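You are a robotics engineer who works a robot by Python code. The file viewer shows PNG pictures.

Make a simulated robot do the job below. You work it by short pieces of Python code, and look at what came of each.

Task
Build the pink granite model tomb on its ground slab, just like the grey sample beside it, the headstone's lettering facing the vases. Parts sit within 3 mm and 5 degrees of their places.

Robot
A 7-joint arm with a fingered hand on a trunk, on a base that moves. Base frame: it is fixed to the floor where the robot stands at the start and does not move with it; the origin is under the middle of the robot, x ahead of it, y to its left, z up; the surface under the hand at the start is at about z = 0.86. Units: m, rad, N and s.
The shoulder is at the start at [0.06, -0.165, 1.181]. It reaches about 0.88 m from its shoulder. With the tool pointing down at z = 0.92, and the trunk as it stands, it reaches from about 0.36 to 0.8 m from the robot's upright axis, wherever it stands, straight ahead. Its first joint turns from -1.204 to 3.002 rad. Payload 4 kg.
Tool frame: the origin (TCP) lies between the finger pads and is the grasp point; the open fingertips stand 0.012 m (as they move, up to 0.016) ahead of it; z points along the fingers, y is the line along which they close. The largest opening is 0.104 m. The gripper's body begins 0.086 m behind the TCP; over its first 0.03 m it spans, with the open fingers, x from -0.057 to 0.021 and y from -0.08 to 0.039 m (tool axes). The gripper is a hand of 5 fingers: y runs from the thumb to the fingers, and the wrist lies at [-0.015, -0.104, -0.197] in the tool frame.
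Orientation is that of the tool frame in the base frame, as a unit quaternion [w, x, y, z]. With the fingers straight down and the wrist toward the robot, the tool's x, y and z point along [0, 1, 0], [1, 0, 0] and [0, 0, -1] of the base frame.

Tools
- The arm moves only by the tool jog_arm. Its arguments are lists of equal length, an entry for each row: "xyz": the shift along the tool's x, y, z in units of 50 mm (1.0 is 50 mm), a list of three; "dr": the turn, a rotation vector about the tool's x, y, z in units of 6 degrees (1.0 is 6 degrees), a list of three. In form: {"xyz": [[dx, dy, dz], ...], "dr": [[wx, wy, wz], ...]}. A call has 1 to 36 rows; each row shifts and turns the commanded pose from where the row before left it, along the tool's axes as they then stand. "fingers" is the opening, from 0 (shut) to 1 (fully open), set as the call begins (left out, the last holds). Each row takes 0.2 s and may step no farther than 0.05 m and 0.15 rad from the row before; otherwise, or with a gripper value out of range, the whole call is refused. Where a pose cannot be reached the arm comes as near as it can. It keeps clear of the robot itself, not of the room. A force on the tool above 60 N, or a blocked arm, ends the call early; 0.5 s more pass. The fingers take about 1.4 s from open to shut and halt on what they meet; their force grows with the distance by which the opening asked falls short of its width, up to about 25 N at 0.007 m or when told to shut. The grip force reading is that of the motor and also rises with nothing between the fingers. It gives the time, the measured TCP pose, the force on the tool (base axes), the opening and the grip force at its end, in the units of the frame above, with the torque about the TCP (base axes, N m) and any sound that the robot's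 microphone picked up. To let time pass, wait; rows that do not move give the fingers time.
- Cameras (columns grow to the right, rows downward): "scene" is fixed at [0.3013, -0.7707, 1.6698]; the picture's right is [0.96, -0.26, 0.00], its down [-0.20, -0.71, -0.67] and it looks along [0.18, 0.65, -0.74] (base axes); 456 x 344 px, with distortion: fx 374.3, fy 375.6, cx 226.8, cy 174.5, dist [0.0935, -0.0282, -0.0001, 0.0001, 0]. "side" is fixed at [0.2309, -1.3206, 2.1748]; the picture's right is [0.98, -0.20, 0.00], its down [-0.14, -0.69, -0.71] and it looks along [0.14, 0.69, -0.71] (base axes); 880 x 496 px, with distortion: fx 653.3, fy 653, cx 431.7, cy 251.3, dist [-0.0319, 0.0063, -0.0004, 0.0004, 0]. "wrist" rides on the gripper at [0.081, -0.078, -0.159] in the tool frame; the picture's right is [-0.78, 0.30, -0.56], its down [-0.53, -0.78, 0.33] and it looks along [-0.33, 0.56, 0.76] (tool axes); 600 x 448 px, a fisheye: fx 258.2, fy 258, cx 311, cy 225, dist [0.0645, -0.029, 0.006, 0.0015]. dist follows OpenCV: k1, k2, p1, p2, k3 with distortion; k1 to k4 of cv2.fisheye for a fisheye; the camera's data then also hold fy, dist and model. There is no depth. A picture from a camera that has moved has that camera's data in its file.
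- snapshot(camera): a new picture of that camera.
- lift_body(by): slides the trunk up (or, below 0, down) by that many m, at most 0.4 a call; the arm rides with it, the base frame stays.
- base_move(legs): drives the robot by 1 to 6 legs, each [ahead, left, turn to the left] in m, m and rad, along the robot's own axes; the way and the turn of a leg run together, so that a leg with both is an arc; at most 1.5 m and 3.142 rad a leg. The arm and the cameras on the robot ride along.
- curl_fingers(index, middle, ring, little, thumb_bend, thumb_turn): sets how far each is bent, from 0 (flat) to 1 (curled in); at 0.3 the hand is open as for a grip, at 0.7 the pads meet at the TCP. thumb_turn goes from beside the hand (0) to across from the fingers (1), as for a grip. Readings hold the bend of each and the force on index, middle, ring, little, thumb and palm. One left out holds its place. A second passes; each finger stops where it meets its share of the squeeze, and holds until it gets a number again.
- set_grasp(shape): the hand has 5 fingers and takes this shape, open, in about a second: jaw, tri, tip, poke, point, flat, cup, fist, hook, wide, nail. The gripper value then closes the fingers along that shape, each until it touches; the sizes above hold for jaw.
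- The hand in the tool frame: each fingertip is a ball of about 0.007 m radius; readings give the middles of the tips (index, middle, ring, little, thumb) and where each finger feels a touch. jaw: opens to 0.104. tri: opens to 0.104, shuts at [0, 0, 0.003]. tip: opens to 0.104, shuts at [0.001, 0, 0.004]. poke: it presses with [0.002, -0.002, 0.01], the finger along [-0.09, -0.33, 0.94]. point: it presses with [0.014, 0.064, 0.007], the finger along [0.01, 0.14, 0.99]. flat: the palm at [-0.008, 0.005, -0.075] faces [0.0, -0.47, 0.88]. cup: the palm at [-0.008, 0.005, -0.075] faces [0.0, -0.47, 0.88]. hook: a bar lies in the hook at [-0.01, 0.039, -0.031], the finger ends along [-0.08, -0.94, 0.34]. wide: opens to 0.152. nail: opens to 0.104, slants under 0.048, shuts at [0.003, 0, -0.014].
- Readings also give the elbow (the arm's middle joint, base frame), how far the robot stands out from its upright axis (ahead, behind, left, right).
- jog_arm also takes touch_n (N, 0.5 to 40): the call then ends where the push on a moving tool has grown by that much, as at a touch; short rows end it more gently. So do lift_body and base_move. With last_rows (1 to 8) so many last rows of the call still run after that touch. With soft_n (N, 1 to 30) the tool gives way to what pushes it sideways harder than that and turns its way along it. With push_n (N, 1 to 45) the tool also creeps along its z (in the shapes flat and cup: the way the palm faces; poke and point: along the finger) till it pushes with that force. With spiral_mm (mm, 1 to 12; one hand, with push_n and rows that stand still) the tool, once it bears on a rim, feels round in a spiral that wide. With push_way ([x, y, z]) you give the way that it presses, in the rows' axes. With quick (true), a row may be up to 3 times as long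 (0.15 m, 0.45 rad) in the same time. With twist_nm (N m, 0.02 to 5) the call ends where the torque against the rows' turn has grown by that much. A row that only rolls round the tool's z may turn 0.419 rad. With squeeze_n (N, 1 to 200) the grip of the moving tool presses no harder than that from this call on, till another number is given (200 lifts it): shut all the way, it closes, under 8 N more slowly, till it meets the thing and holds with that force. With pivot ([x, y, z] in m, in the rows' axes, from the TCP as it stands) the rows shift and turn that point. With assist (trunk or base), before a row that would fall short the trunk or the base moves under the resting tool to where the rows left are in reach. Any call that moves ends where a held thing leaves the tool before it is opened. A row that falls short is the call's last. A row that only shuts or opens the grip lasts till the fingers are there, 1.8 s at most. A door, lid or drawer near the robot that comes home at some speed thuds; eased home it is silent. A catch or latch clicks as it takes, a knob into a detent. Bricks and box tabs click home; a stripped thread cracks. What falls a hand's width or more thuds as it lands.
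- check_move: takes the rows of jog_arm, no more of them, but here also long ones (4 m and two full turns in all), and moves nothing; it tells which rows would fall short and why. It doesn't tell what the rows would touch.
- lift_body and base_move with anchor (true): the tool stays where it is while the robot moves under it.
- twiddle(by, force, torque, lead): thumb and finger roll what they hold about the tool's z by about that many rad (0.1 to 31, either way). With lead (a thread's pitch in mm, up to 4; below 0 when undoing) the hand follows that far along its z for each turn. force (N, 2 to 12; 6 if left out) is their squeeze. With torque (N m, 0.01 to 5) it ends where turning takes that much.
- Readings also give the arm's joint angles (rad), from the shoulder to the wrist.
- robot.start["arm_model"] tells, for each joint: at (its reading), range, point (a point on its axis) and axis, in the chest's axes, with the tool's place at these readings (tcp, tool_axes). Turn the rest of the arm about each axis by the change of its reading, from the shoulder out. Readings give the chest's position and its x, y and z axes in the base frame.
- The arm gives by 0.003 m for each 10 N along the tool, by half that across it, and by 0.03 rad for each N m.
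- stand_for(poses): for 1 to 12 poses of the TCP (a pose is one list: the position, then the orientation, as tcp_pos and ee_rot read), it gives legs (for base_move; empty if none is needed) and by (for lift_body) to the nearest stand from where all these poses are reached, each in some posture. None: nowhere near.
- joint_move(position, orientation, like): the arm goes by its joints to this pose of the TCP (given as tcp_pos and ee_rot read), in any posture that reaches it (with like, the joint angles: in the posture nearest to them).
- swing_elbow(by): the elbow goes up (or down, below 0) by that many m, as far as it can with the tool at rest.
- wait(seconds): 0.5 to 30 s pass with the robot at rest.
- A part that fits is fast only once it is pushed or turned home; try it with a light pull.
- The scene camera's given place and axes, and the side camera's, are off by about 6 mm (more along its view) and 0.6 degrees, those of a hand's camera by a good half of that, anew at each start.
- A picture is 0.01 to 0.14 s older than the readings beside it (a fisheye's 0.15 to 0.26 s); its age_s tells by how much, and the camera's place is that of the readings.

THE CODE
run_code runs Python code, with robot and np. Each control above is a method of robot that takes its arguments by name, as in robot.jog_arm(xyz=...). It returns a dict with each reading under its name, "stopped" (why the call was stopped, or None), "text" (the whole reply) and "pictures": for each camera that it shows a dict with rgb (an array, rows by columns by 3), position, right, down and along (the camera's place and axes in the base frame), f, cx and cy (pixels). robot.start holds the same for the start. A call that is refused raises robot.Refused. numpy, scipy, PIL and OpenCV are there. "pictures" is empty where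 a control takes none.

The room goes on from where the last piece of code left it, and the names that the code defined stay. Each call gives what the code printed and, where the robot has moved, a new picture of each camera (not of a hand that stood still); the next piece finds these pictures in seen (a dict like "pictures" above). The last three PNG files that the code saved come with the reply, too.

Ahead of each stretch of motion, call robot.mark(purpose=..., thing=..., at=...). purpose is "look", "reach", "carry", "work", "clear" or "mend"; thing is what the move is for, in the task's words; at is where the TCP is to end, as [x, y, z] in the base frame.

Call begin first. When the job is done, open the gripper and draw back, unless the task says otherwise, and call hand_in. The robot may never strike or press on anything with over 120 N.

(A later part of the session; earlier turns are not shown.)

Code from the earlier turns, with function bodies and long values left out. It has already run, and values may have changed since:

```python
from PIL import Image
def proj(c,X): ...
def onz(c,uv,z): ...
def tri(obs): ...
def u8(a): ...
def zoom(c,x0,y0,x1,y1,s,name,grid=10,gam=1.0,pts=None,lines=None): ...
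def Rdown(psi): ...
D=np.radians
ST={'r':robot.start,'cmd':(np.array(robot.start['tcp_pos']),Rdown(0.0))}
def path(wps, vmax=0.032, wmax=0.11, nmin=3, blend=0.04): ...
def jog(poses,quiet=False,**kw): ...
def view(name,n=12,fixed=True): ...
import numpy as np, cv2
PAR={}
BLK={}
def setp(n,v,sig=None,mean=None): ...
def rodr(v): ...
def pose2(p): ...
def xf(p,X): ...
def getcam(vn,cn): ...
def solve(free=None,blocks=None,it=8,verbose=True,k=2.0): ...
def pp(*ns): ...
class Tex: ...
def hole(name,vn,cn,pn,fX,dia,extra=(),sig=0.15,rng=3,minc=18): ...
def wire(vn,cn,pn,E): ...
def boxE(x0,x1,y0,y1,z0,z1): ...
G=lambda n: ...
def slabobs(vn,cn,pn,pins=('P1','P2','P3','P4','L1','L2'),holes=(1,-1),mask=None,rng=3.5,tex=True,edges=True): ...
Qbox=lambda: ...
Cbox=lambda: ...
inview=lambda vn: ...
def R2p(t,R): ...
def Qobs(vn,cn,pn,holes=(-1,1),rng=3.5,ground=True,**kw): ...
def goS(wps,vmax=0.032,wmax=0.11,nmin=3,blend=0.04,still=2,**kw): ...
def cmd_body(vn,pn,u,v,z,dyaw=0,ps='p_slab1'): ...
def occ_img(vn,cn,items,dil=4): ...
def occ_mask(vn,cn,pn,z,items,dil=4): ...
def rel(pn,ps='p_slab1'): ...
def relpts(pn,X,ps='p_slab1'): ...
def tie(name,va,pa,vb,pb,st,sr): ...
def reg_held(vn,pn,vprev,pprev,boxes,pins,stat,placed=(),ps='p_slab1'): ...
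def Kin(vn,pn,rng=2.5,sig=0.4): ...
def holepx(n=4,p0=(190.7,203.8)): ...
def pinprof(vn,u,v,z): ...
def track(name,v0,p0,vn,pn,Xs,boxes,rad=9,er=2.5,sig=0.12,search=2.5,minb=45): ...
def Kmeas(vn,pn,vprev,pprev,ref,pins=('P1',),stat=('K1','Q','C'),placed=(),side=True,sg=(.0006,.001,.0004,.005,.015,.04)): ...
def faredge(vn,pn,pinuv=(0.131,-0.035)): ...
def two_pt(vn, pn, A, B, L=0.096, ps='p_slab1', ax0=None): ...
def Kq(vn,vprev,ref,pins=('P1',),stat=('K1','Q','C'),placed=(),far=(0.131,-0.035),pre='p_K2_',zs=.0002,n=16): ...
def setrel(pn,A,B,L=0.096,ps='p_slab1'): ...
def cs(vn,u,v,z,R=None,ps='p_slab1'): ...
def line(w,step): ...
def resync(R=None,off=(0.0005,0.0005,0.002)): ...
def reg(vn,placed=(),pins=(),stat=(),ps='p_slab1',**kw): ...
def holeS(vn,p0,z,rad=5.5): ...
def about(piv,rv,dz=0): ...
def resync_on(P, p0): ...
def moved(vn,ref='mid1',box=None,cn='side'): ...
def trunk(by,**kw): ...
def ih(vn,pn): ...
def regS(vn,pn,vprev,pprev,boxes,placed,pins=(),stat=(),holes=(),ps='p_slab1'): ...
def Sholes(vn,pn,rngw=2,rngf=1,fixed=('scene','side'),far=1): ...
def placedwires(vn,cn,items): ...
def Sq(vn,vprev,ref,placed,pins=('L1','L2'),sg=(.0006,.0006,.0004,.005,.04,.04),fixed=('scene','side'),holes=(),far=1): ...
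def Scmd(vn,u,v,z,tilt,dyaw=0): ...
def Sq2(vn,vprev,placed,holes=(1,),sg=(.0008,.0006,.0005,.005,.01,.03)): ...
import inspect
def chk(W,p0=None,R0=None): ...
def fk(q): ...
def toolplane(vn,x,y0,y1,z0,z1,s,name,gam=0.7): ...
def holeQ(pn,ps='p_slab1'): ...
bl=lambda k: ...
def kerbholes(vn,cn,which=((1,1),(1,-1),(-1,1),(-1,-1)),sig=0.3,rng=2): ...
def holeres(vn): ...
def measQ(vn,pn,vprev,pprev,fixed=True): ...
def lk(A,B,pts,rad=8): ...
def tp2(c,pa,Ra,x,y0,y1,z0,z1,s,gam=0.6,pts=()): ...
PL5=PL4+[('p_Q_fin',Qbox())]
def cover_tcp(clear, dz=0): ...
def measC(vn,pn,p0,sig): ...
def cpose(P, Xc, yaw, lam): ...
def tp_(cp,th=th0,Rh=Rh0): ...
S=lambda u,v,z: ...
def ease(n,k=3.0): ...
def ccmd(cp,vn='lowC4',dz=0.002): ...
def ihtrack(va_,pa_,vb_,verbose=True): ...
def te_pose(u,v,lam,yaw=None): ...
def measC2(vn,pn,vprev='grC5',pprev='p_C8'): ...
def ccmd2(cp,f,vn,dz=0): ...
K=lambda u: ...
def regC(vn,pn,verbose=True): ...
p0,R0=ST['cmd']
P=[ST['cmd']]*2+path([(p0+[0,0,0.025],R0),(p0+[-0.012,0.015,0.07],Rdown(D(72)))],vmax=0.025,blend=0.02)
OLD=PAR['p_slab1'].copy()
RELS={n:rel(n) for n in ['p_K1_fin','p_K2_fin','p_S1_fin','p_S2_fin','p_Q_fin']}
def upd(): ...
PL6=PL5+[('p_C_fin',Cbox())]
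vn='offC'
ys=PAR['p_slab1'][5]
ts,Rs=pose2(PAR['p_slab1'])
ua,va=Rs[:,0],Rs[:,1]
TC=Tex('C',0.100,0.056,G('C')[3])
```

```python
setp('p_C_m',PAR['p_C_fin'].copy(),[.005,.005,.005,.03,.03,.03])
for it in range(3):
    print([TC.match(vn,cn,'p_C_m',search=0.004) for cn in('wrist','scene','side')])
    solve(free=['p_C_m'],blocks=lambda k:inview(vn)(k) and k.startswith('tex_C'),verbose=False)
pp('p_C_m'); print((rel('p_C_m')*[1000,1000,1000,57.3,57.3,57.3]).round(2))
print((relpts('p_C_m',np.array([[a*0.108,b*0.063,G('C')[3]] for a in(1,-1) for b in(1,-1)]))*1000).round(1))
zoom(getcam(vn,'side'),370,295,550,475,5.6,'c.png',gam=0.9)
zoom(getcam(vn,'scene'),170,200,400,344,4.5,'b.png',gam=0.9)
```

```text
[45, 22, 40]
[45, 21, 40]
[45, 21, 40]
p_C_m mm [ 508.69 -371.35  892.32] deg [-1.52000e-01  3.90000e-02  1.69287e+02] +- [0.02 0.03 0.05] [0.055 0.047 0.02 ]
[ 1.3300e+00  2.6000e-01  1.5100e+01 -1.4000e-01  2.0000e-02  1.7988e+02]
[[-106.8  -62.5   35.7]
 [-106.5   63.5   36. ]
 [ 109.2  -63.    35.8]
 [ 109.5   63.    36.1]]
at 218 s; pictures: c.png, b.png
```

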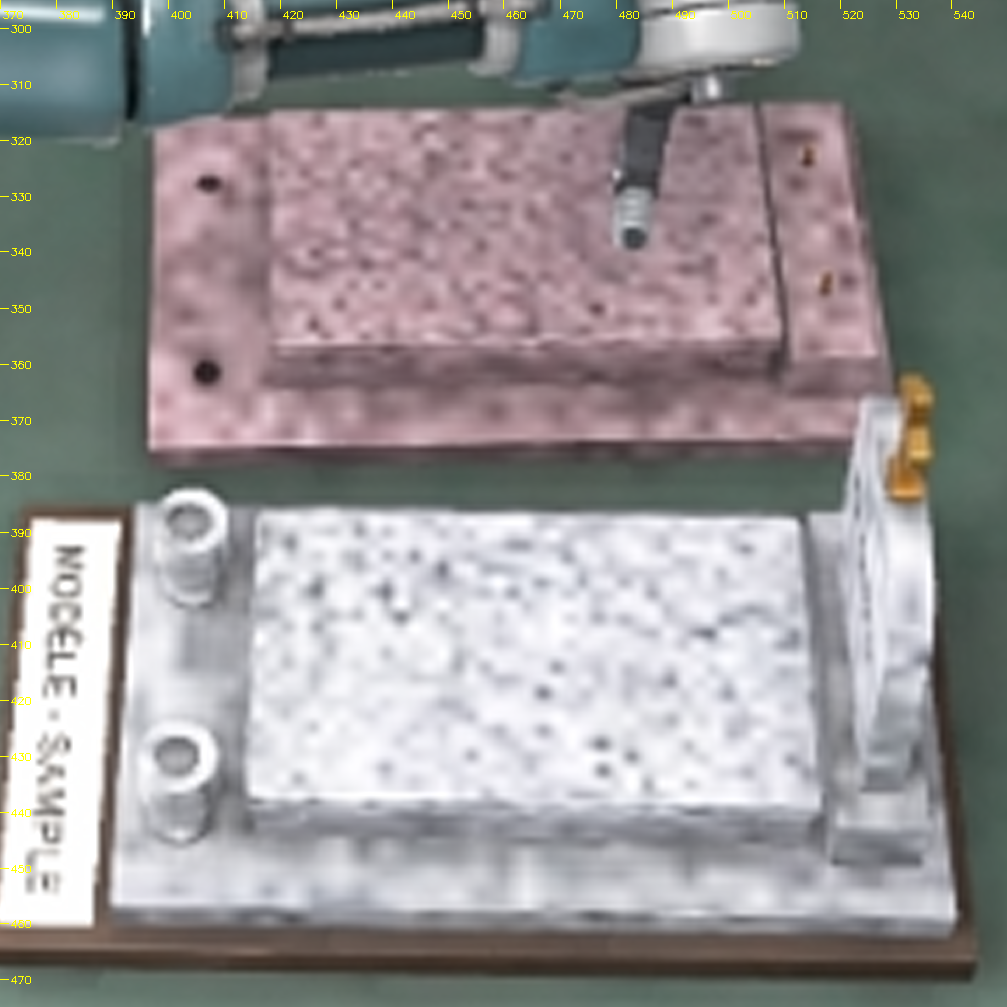

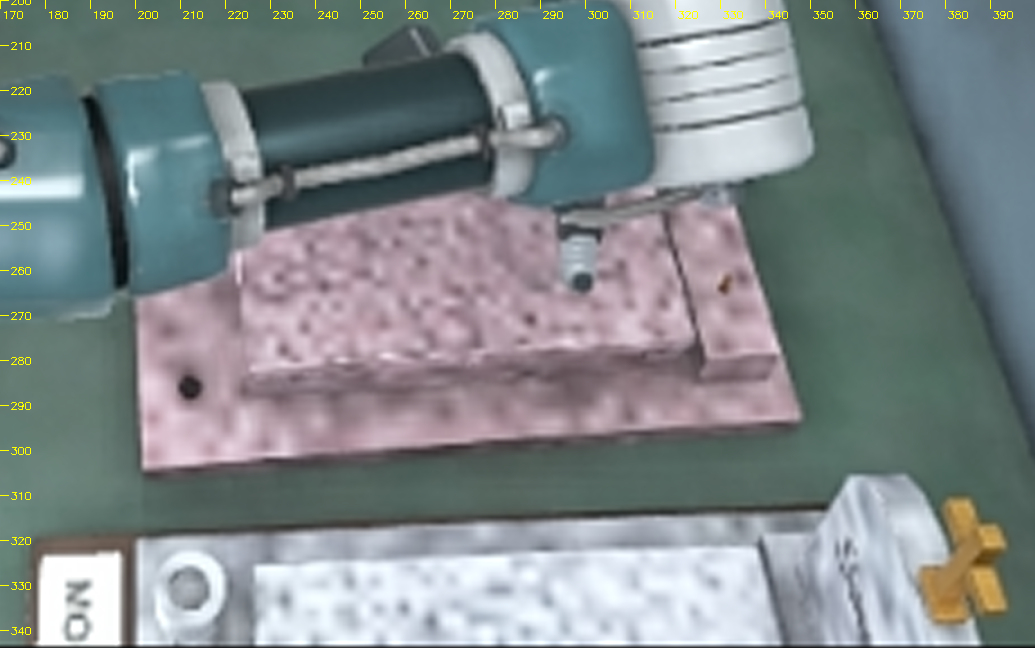

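```python
RELS['p_C_fin']=rel('p_C_m'); upd()
ims=[]
for vn_ in ['hovK2','hovK1','hovC','relC','hovS1','hovS2','upS2','upK2b']:
    c=getcam(vn_,'wrist'); q=proj(c,np.array([[0.727,0.159,0.93]]))[0]; print(vn_,c['position'].round(3),q.round())
    ims.append(zoom(c,q[0]-80,q[1]-75,q[0]+80,q[1]+75,2.2,None,grid=50,gam=0.7))
Image.fromarray(np.vstack([np.hstack([cv2.resize(i,(352,330)) for i in ims[:4]]),np.hstack([cv2.resize(i,(352,330)) for i in ims[4:]])])).save('a.png')
a=zoom(getcam('offC','scene'),255,60,315,170,8,None,gam=0.8); b=zoom(getcam('offC','side'),465,150,525,260,8,None,gam=0.8)
Image.fromarray(np.hstack([a,b])).save('b.png')
```

```text
hovK2 [ 0.439 -0.287  1.086] [379.  69.]
hovK1 [ 0.416 -0.213  1.068] [430. 133.]
hovC [0.477 0.113 1.079] [244.  23.]
relC [0.468 0.119 1.056] [242.  28.]
hovS1 [0.441 0.138 1.076] [449. 368.]
hovS2 [0.523 0.213 1.075] [407. 415.]
upS2 [0.509 0.201 1.08 ] [409. 396.]
upK2b [ 0.44  -0.288  1.098] [376.  71.]
at 218 s; pictures: a.png, b.png
```

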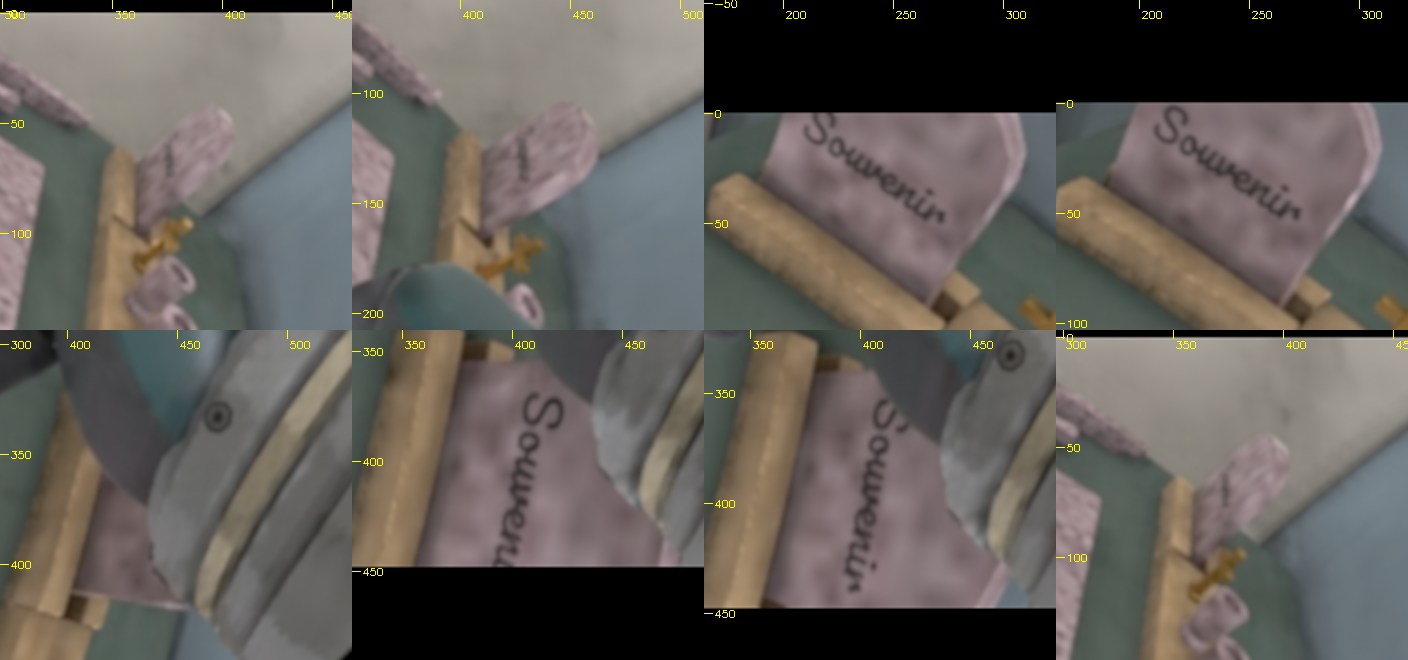

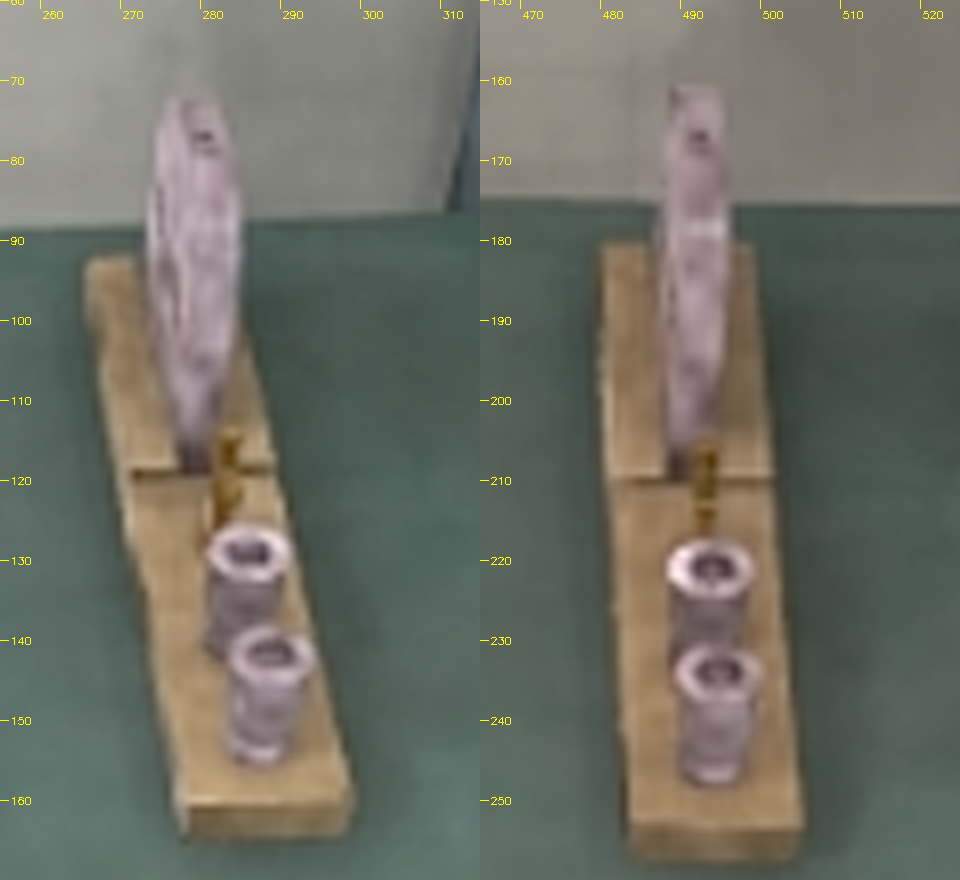

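```python
def face(c,t,R,y,x0,x1,z0,z1,res):
    X,Z=np.meshgrid(np.arange(x1,x0,-res),np.arange(z1,z0,-res)); Pw=t+np.c_[X.ravel(),np.full(X.size,y),Z.ravel()]@R.T
    q=proj(c,Pw).reshape(*X.shape,2).astype(np.float32)
    return cv2.remap(c['rgb'].astype(np.float32),q[...,0],q[...,1],cv2.INTER_CUBIC,borderValue=0),q
from scipy.optimize import minimize
def Hpose(p): return np.array([p[0],0.159,0.87]),rodr([0,0,p[1]])@rodr([p[2],0,0])
vsH=['hovC','relC','upS2','hovS2','hovK1']
cams={v:getcam(v,'wrist') for v in vsH}
def hp(o): 
    g=o.mean(2); return cv2.GaussianBlur(g,(0,0),1.5)-cv2.GaussianBlur(g,(0,0),8)
def cost(p,show_=False):
    t,R=Hpose([p[0]/1000,D(p[1]),D(p[2])]); I=[];M=[]
    for v in vsH:
        o,q=face(cams[v],t,R,0.008,-0.045,0.045,0.035,0.085,0.0007); m=(q[...,1]>4)&(q[...,1]<443)
        if v in('upS2','hovS2'): m&=(q[...,0]<425)
        I.append(hp(o));M.append(cv2.erode(m.astype(np.uint8),np.ones((9,9)))>0)
    s=0
    for i,j in((0,2),(1,2),(0,3),(1,3),(1,4),(2,4)):
        m=M[i]&M[j]; s+=np.corrcoef(I[i][m],I[j][m])[0,1]
    return -s/6
best=min(((cost([x,78,0]),x) for x in np.arange(715,740,1.0))); print(best)
o=minimize(cost,[best[1],78,0],method='Nelder-Mead',options=dict(initial_simplex=np.array([[best[1],78,0]])+np.vstack([np.zeros(3),np.eye(3)]),xatol=0.02,fatol=1e-4)); print(o.x,o.fun)
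tH,RH=Hpose([o.x[0]/1000,D(o.x[1]),D(o.x[2])])
def gridface(c,t,R,y,x0=-0.08,x1=0.08,z0=-0.015,z1=0.14,res=0.00036,gam=0.7):
    im,_=face(c,t,R,y,x0,x1,z0,z1,res); im=u8(255*(np.clip(im,0,255)/255)**gam).copy()
    for x in np.arange(np.ceil(x0*100)*10,x1*1000,10):
        X=int((x1-x/1000)/res); cv2.line(im,(X,0),(X,8),(255,255,0),1); cv2.line(im,(X,im.shape[0]-8),(X,im.shape[0]),(255,255,0),1)
        if x%20==0: cv2.putText(im,'%d'%x,(X-8,20),0,0.35,(255,255,0),1)
    for z in np.arange(np.ceil(z0*100)*10,z1*1000,10):
        Y=int((z1-z/1000)/res); cv2.line(im,(0,Y),(8,Y),(255,255,0),1); cv2.putText(im,'%d'%z,(10,Y+3),0,0.35,(255,255,0),1)
    return im
L=[gridface(getcam(v,'wrist'),tH,RH,0.008) for v in ['hovC','relC','upS2','hovK1','hovQ','hovK2']]
Image.fromarray(np.vstack([np.hstack(L[:3]),np.hstack(L[3:])])).save('a.png')
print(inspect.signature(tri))
```

```text
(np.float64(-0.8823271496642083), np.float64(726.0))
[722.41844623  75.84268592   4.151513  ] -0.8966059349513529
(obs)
at 218 s; pictures: a.png
```

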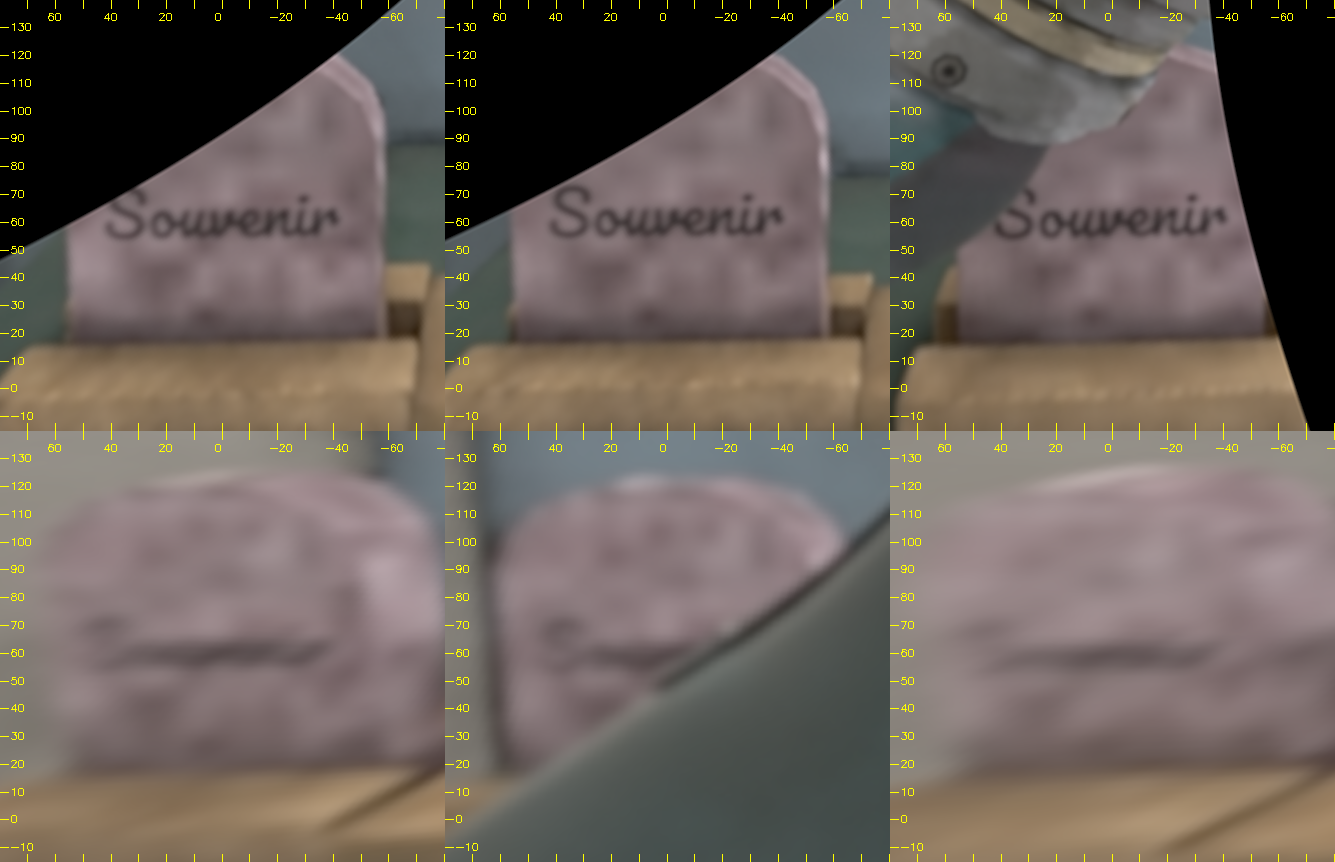

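```python
o=minimize(lambda p:cost([p[0],p[1],0]),[726,77.5],method='Nelder-Mead',options=dict(initial_simplex=[[726,77.5],[727,77.5],[726,78.5]],xatol=0.02,fatol=1e-4)); print(o.x,o.fun)
tH,RH=Hpose([o.x[0]/1000,D(o.x[1]),0])
print(tri([(getcam('offC','scene'),(280.6,77.1)),(getcam('offC','side'),(492.3,167.0))]))
for cn,q in(('scene',(280.6,77.1)),('side',(492.3,167.0))):
    for z in(0.985,0.99,0.995): print(cn,z,onz(getcam('offC',cn),np.array([q]),z).round(4))
L=[gridface(getcam(v,'wrist'),tH,RH,0.008) for v in ['hovC','relC','upS2','hovK1','hovQ','hovS2']]
Image.fromarray(np.vstack([np.hstack(L[:3]),np.hstack(L[3:])])).save('a.png')
# the sample's headstone, for its outline and where it sits
ims=[]
for vn_ in ['dnS2','ovS2','onC','drC2']:
    c=getcam(vn_,'wrist'); ims.append(zoom(c,400,130,600,300,3.3,None,grid=50,gam=0.8))
Image.fromarray(np.vstack([np.hstack(ims[:2]),np.hstack(ims[2:])])).save('b.png')
```

```text
[726.60959244  75.85976601] -0.8918609676907828
(array([0.72358908, 0.15529939, 0.99502901]), [array([-0., -0.]), array([0.  , 0.01])])
scene 0.985 [[0.7299 0.169  0.985 ]]
scene 0.99 [[0.7267 0.1622 0.99  ]]
scene 0.995 [[0.7236 0.1553 0.995 ]]
side 0.985 [[0.7278 0.1679 0.985 ]]
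side 0.99 [[0.7257 0.1616 0.99  ]]
side 0.995 [[0.7236 0.1554 0.995 ]]
at 218 s; pictures: a.png, b.png
```

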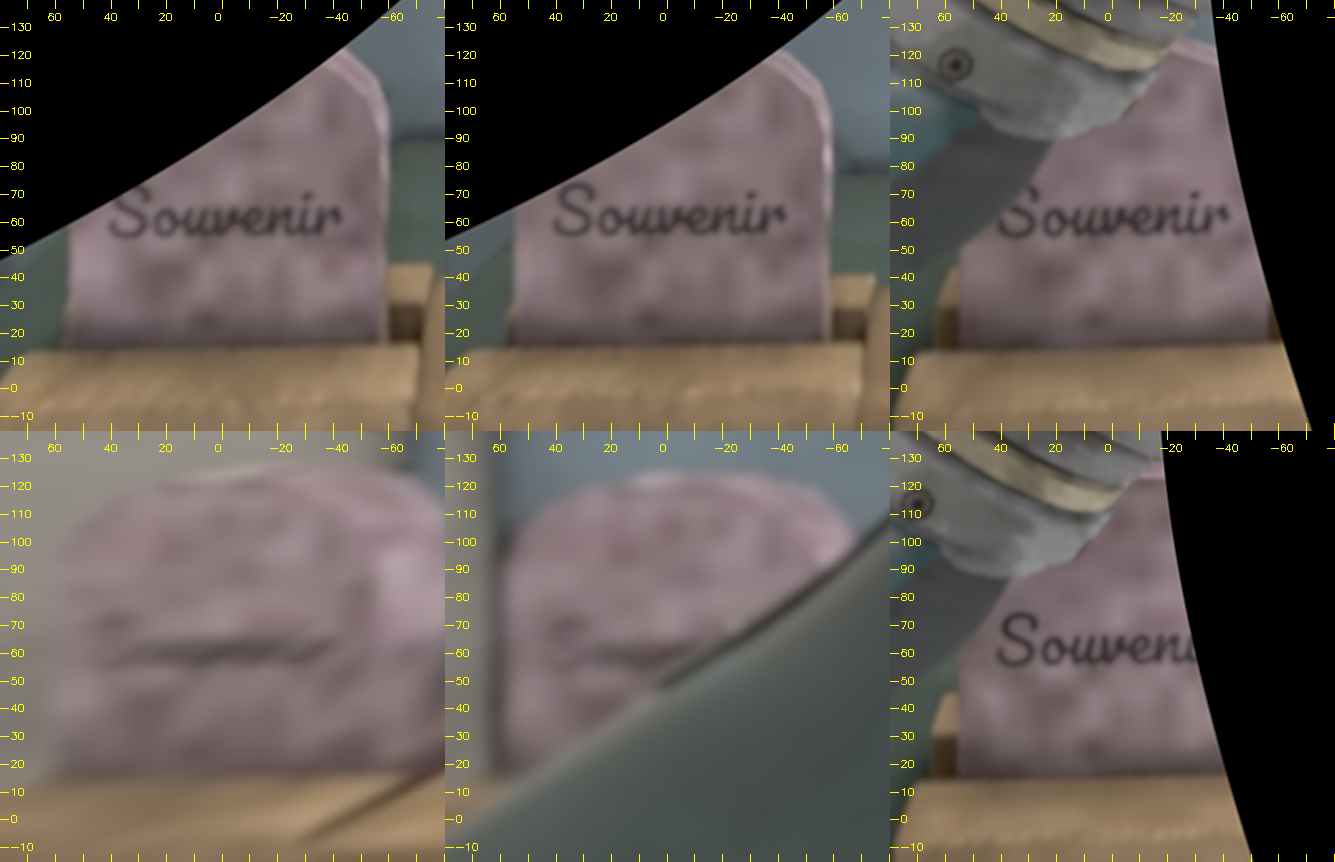

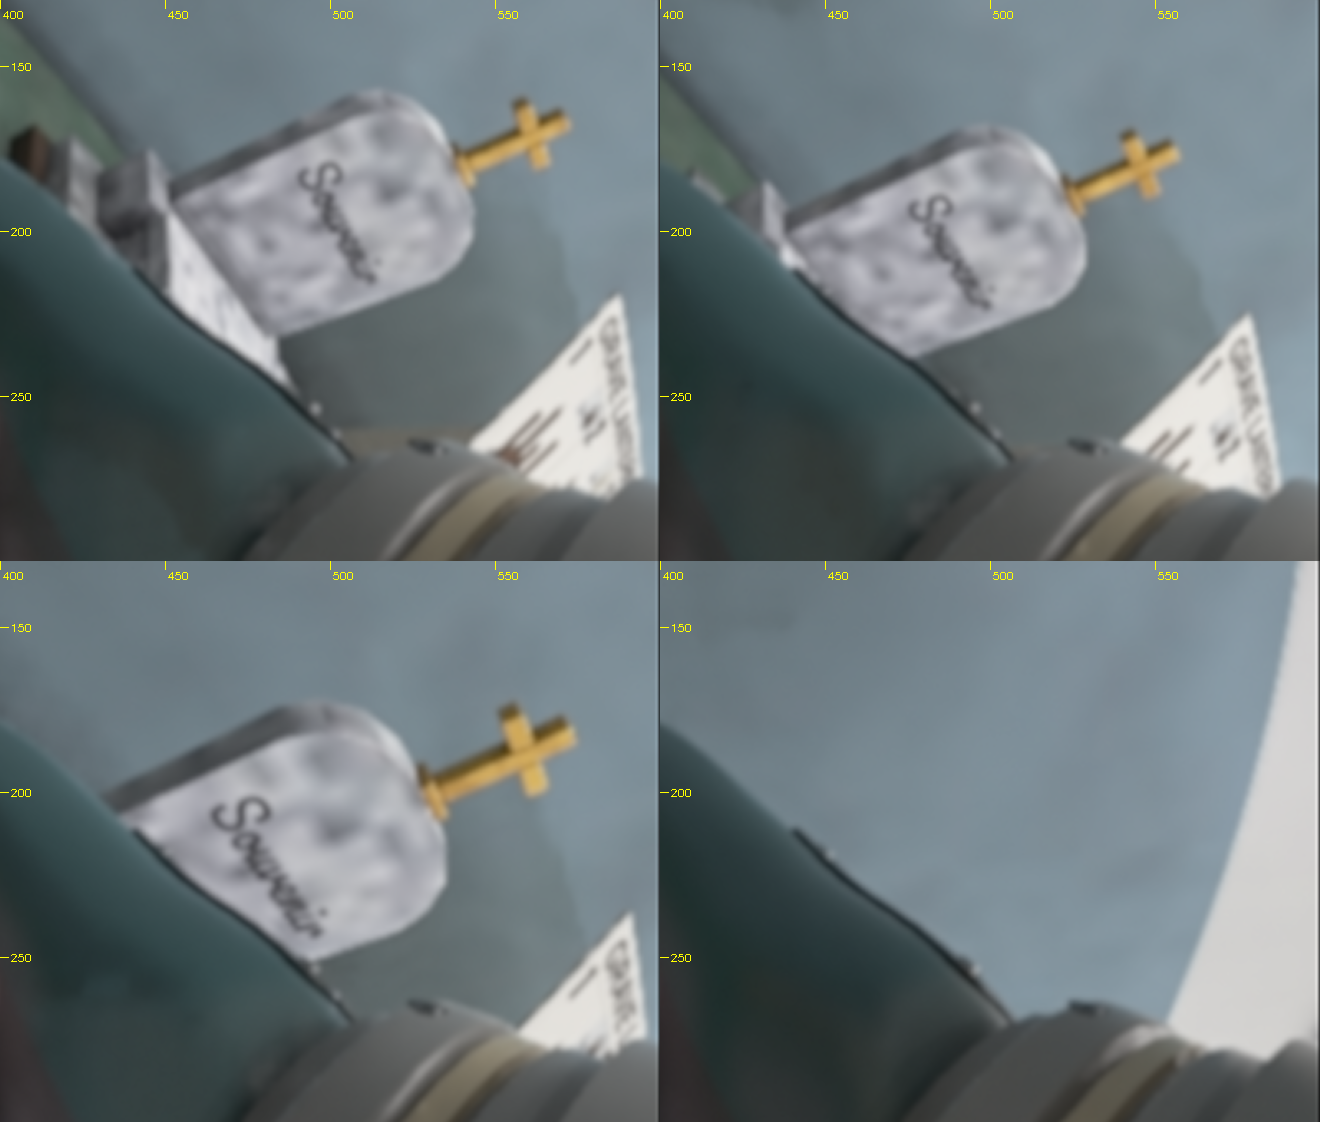

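```python
setp('p_H',[0.7262,0.1583,0.8614,0,0,D(75.9)],[.002,.002,.0005,.02,.003,.01])
LH=rodr([0,D(10),0]); Rh_=Rdown(D(75.9-90))@LH
pgH=np.array([0.7262,0.1583,0.974]); hv=pgH+[0,0,0.047]
W=[(np.array([0.60,-0.12,1.03]),Rdown(D(20))@rodr([0,D(5),0])),(hv+[-0.012,-0.04,0.008],Rh_),(hv,Rh_)]
P=path(W,blend=0.1); Rpl=Rdown(ys)@LH
print(len(P),chk(P+[(pgH,Rh_),(pgH+[0,0,0.05],Rh_),(S(0.131,0,0.17),Rpl),(S(0.131,0,0.14),Rpl)]))
robot.mark(purpose='reach',thing='headstone',at=list(pgH))
r=robot.set_grasp(shape='tri'); ST['r']=r
r=jog(P+[P[-1]]*4,fingers=0.36)
view('hovH'); vn='hovH'; c=getcam(vn,'wrist')
zoom(c,150,130,450,448,3.1,'a.png',grid=50,gam=0.7,pts=proj(c,xf(PAR['p_H'],np.array([[0,0,0.1306],[0.055,0.008,0.1],[0.055,-0.008,0.1],[-0.055,0.008,0.1],[0.055,0.008,0.025],[-0.055,0.008,0.025]]))))
```

```text
20 every row is in reach
t 224.5 stopped None tcp [0.7271, 0.1568, 1.0186] psi -14.21 zaxis [ 0.0461  0.1647 -0.9853] | err mm [ 0.9 -1.5 -2.4] deg [-0.21 -0.2  -0.11]
  F [-0.4, 0.6, -0.2] T [0.02, 0.01, -0.03] w 0.0381 gf 0.0 ff [0.1, 0.0, 0.0, 0.1, 0.0, 0.0]
   mean force: [0.15, -0.19, -0.24]
   fingertips: [[0.0089, 0.0258, 0.004], [-0.0091, 0.0263, 0.0038], [-0.0241, -0.007, -0.0562], [-0.0356, -0.0075, -0.0612], [0.0001, -0.027, 0.0034]]
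   joint angles: [1.356, -0.152, -1.421, 0.723, 0.731, -1.136, 1.307]
   elbow: [0.3831, -0.0944, 1.2294]
   joints allow a turn about the tool's z of: [0.349, -1.222]
   chest position: [0.0041, -0.0014, 1.2998]
hovH cam in tool [ 0.0816 -0.0785 -0.1593]
at 224 s; pictures: scene, wrist, side, a.png
```

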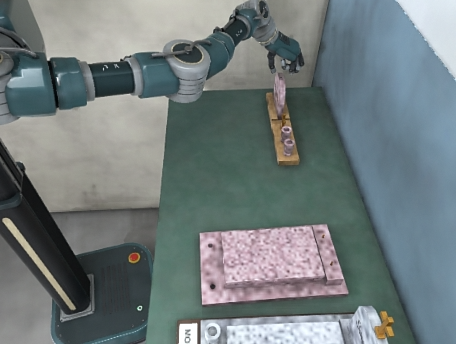

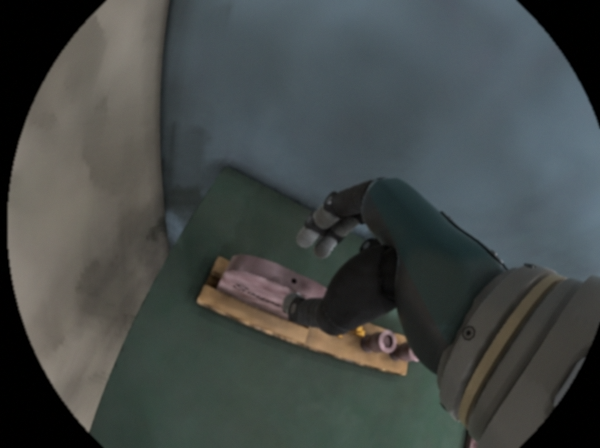

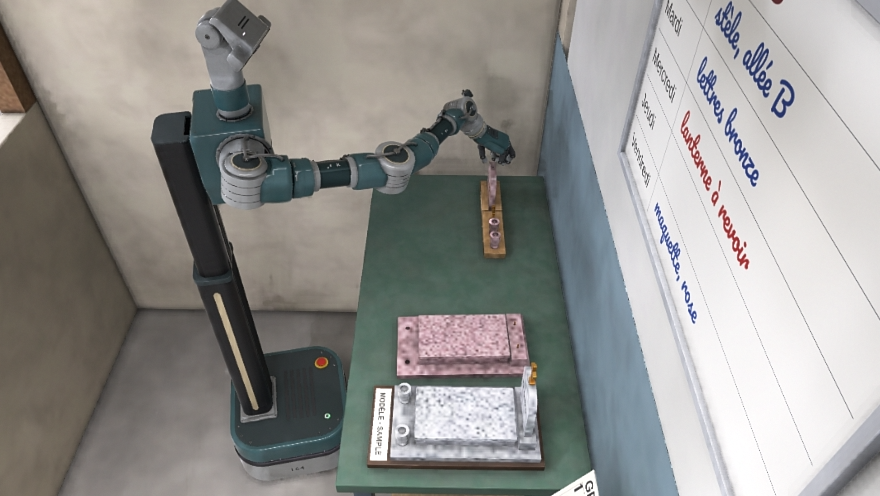

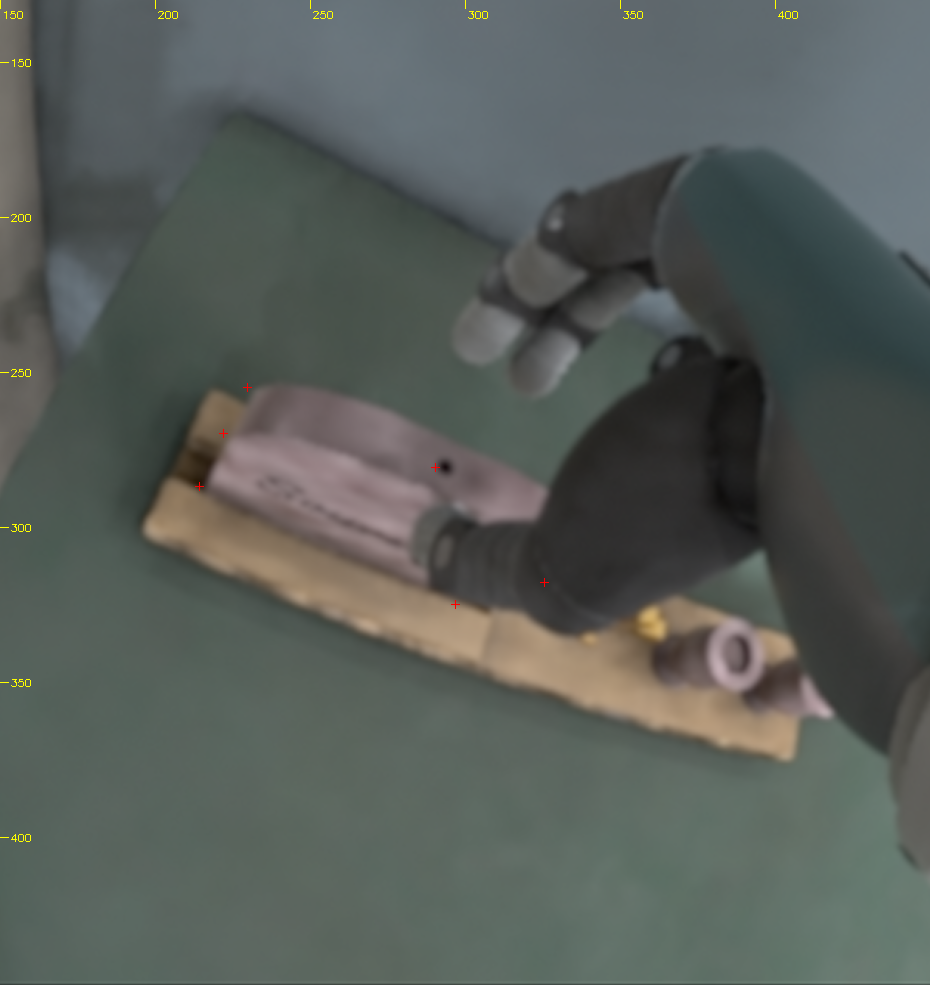

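```python
setp('g_H',[0.055,0.008,0.1306,0.096],[.001,.001,.003,.005])
def samp(img,q): 
    q=np.asarray(q,np.float32); return cv2.remap(img,q[...,0],q[...,1],cv2.INTER_CUBIC)
def edge2(name,vn,cn,pn,fP,extra=('g_H',),rng=3,sig=0.35,ming=2.5,ok=None,pol=None,ch=None):
    # fP() gives a polyline in the body frame; edge = strongest colour step across it
    c=getcam(vn,cn); img=c['rgb'].astype(np.float32); X=np.array(fP()); q=proj(c,xf(PAR[pn],X)); t=np.gradient(q,axis=0); t/=np.linalg.norm(t,axis=1)[:,None]; n=np.c_[-t[:,1],t[:,0]]
    s=np.arange(-rng-1,rng+1.01,0.25); I=[];Q=[];N=[]
    for i in range(len(q)):
        if ok is not None and not ok(q[i]): continue
        pr=np.mean([samp(img,(q[i]+a*t[i]+s[:,None]*n[i])[None])[0] for a in(-1,0,1)],0)
        if ch is not None: pr=pr@np.array(ch,np.float32)[:,None]
        g=(pr[4:]-pr[:-4]); m=np.linalg.norm(g,axis=1) if pol is None else pol*g.mean(1); ss=s[2:-2]; k=int(np.argmax(m))
        if k<2 or k>len(m)-3 or m[k]<ming: continue
        lo=k;hi=k
        while lo>0 and m[lo-1]>0.6*m[k]: lo-=1
        while hi<len(m)-1 and m[hi+1]>0.6*m[k]: hi+=1
        w=m[lo:hi+1]-0.6*m[k]; I.append(i);Q.append(q[i]+n[i]*(ss[lo:hi+1]@w/w.sum()));N.append(n[i])
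    key='edge_%s_%s_%s'%(name,vn,cn)
    if not I: BLK.pop(key,None); return 0
    Q=np.array(Q);N=np.array(N)
    def f(): return ((proj(getcam(vn,cn),xf(PAR[pn],np.array(fP())[I]))-Q)*N).sum(1)/sig
    BLK[key]=([pn,'c_'+cn]+(['d_'+vn] if cn=='wrist' else [])+list(extra),f); E2[key]=Q; return len(I)
E2={}
def Harc(sy,a0,a1,n=9):
    hw,ht,H,zs=PAR['g_H']; a=np.radians(np.linspace(a0,a1,n)); return np.c_[hw*np.cos(a),np.full(n,sy*ht),zs+(H-zs)*np.sin(a)]
def Hvert(sx,sy,z0,z1,n=9):
    hw,ht,H,zs=PAR['g_H']; return np.c_[np.full(n,sx*hw),np.full(n,sy*ht),np.linspace(z0,z1,n)]
def Hbot(sy,x0,x1,n=9):
    hw,ht,H,zs=PAR['g_H']; return np.c_[np.linspace(x0,x1,n),np.full(n,sy*ht),np.zeros(n)]
def Hwire(vn,cn,pn):
    c=getcam(vn,cn); hw,ht,H,zs=PAR['g_H']; L=[np.vstack([Hvert(1,s,0,zs),Harc(s,0,180,25),Hvert(-1,s,zs,0),Hbot(s,-hw,hw)]) for s in(1,-1)]
    L+=[np.array([[a*hw,-ht,0],[a*hw,ht,0]]) for a in(1,-1)]; return [proj(c,xf(PAR[pn],l)) for l in L]
def Hhole(vn,cn,pn,rng=4): return hole('Hh',vn,cn,pn,lambda:(0,0,PAR['g_H'][2]),0.0042,['g_H'],rng=rng if cn=='wrist' else 1.5,sig=0.2)
print(Hhole('hovH','wrist','p_H'),Hhole('offC','scene','p_H'),Hhole('offC','side','p_H'))
for it in range(3):
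    n=[edge2('Hback','hovH','wrist','p_H',lambda:Harc(-1,40,105,12)),edge2('Hfront','hovH','wrist','p_H',lambda:Harc(1,35,80,9),ming=1.5,sig=0.6),edge2('Hn','hovH','wrist','p_H',lambda:Hvert(1,1,0.04,0.09,5))]
    for v in('hovC','relC','upS2','hovS2'): n.append(edge2('Hn',v,'wrist','p_H',lambda:Hvert(1,1,0.045,0.058 if v!='hovS2' else 0.07,4)))
    for v in('hovC','relC'): n.append(edge2('Hf',v,'wrist','p_H',lambda:Hvert(-1,-1,0.06,0.09,6))); n.append(edge2('Harc',v,'wrist','p_H',lambda:Harc(-1,140,175,6)))
    for cn in('scene','side'): n.append(edge2('Hfb','offC',cn,'p_H',lambda:Harc(-1,70,170,8),rng=2))
    solve(free=['p_H','g_H','d_hovH'],blocks=lambda k:k.startswith(('edge_H','hole_Hh')),verbose=False); print(n)
pp('p_H'); print(PAR['g_H']); pp('d_hovH')
for k in BLK:
    if k.startswith(('edge_H','hole_Hh')): print(k,np.round(BLK[k][1](),1))
c=getcam('hovH','wrist')
zoom(c,190,235,350,345,6,'a.png',grid=20,gam=0.7,lines=Hwire('hovH','wrist','p_H'))
a=zoom(getcam('offC','scene'),255,60,315,140,8,None,gam=0.8,lines=Hwire('offC','scene','p_H')); b=zoom(getcam('offC','side'),465,150,525,230,8,None,gam=0.8,lines=Hwire('offC','side','p_H'))
Image.fromarray(np.hstack([a,b])).save('b.png')
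zoom(getcam('relC','wrist'),170,0,330,110,6,'c.png',grid=20,gam=0.7,lines=Hwire('relC','wrist','p_H'))
```

```text
Traceback (most recent call last):
  File "code127", line 34, in <module>
    print(Hhole('hovH','wrist','p_H'),Hhole('offC','scene','p_H'),Hhole('offC','side','p_H'))
          ~~~~~^^^^^^^^^^^^^^^^^^^^^^
  File "code127", line 33, in Hhole
    def Hhole(vn,cn,pn,rng=4): return hole('Hh',vn,cn,pn,lambda:(0,0,PAR['g_H'][2]),0.0042,['g_H'],rng=rng if cn=='wrist' else 1.5,sig=0.2)
                                      ~~~~^^^^^^^^^^^^^^^^^^^^^^^^^^^^^^^^^^^^^^^^^^^^^^^^^^^^^^^^^^^^^^^^^^^^^^^^^^^^^^^^^^^^^^^^^^^^^^^^^
TypeError: samp() takes 2 positional arguments but 3 were given
at 224 s; pictures: none, as the robot has not moved
```

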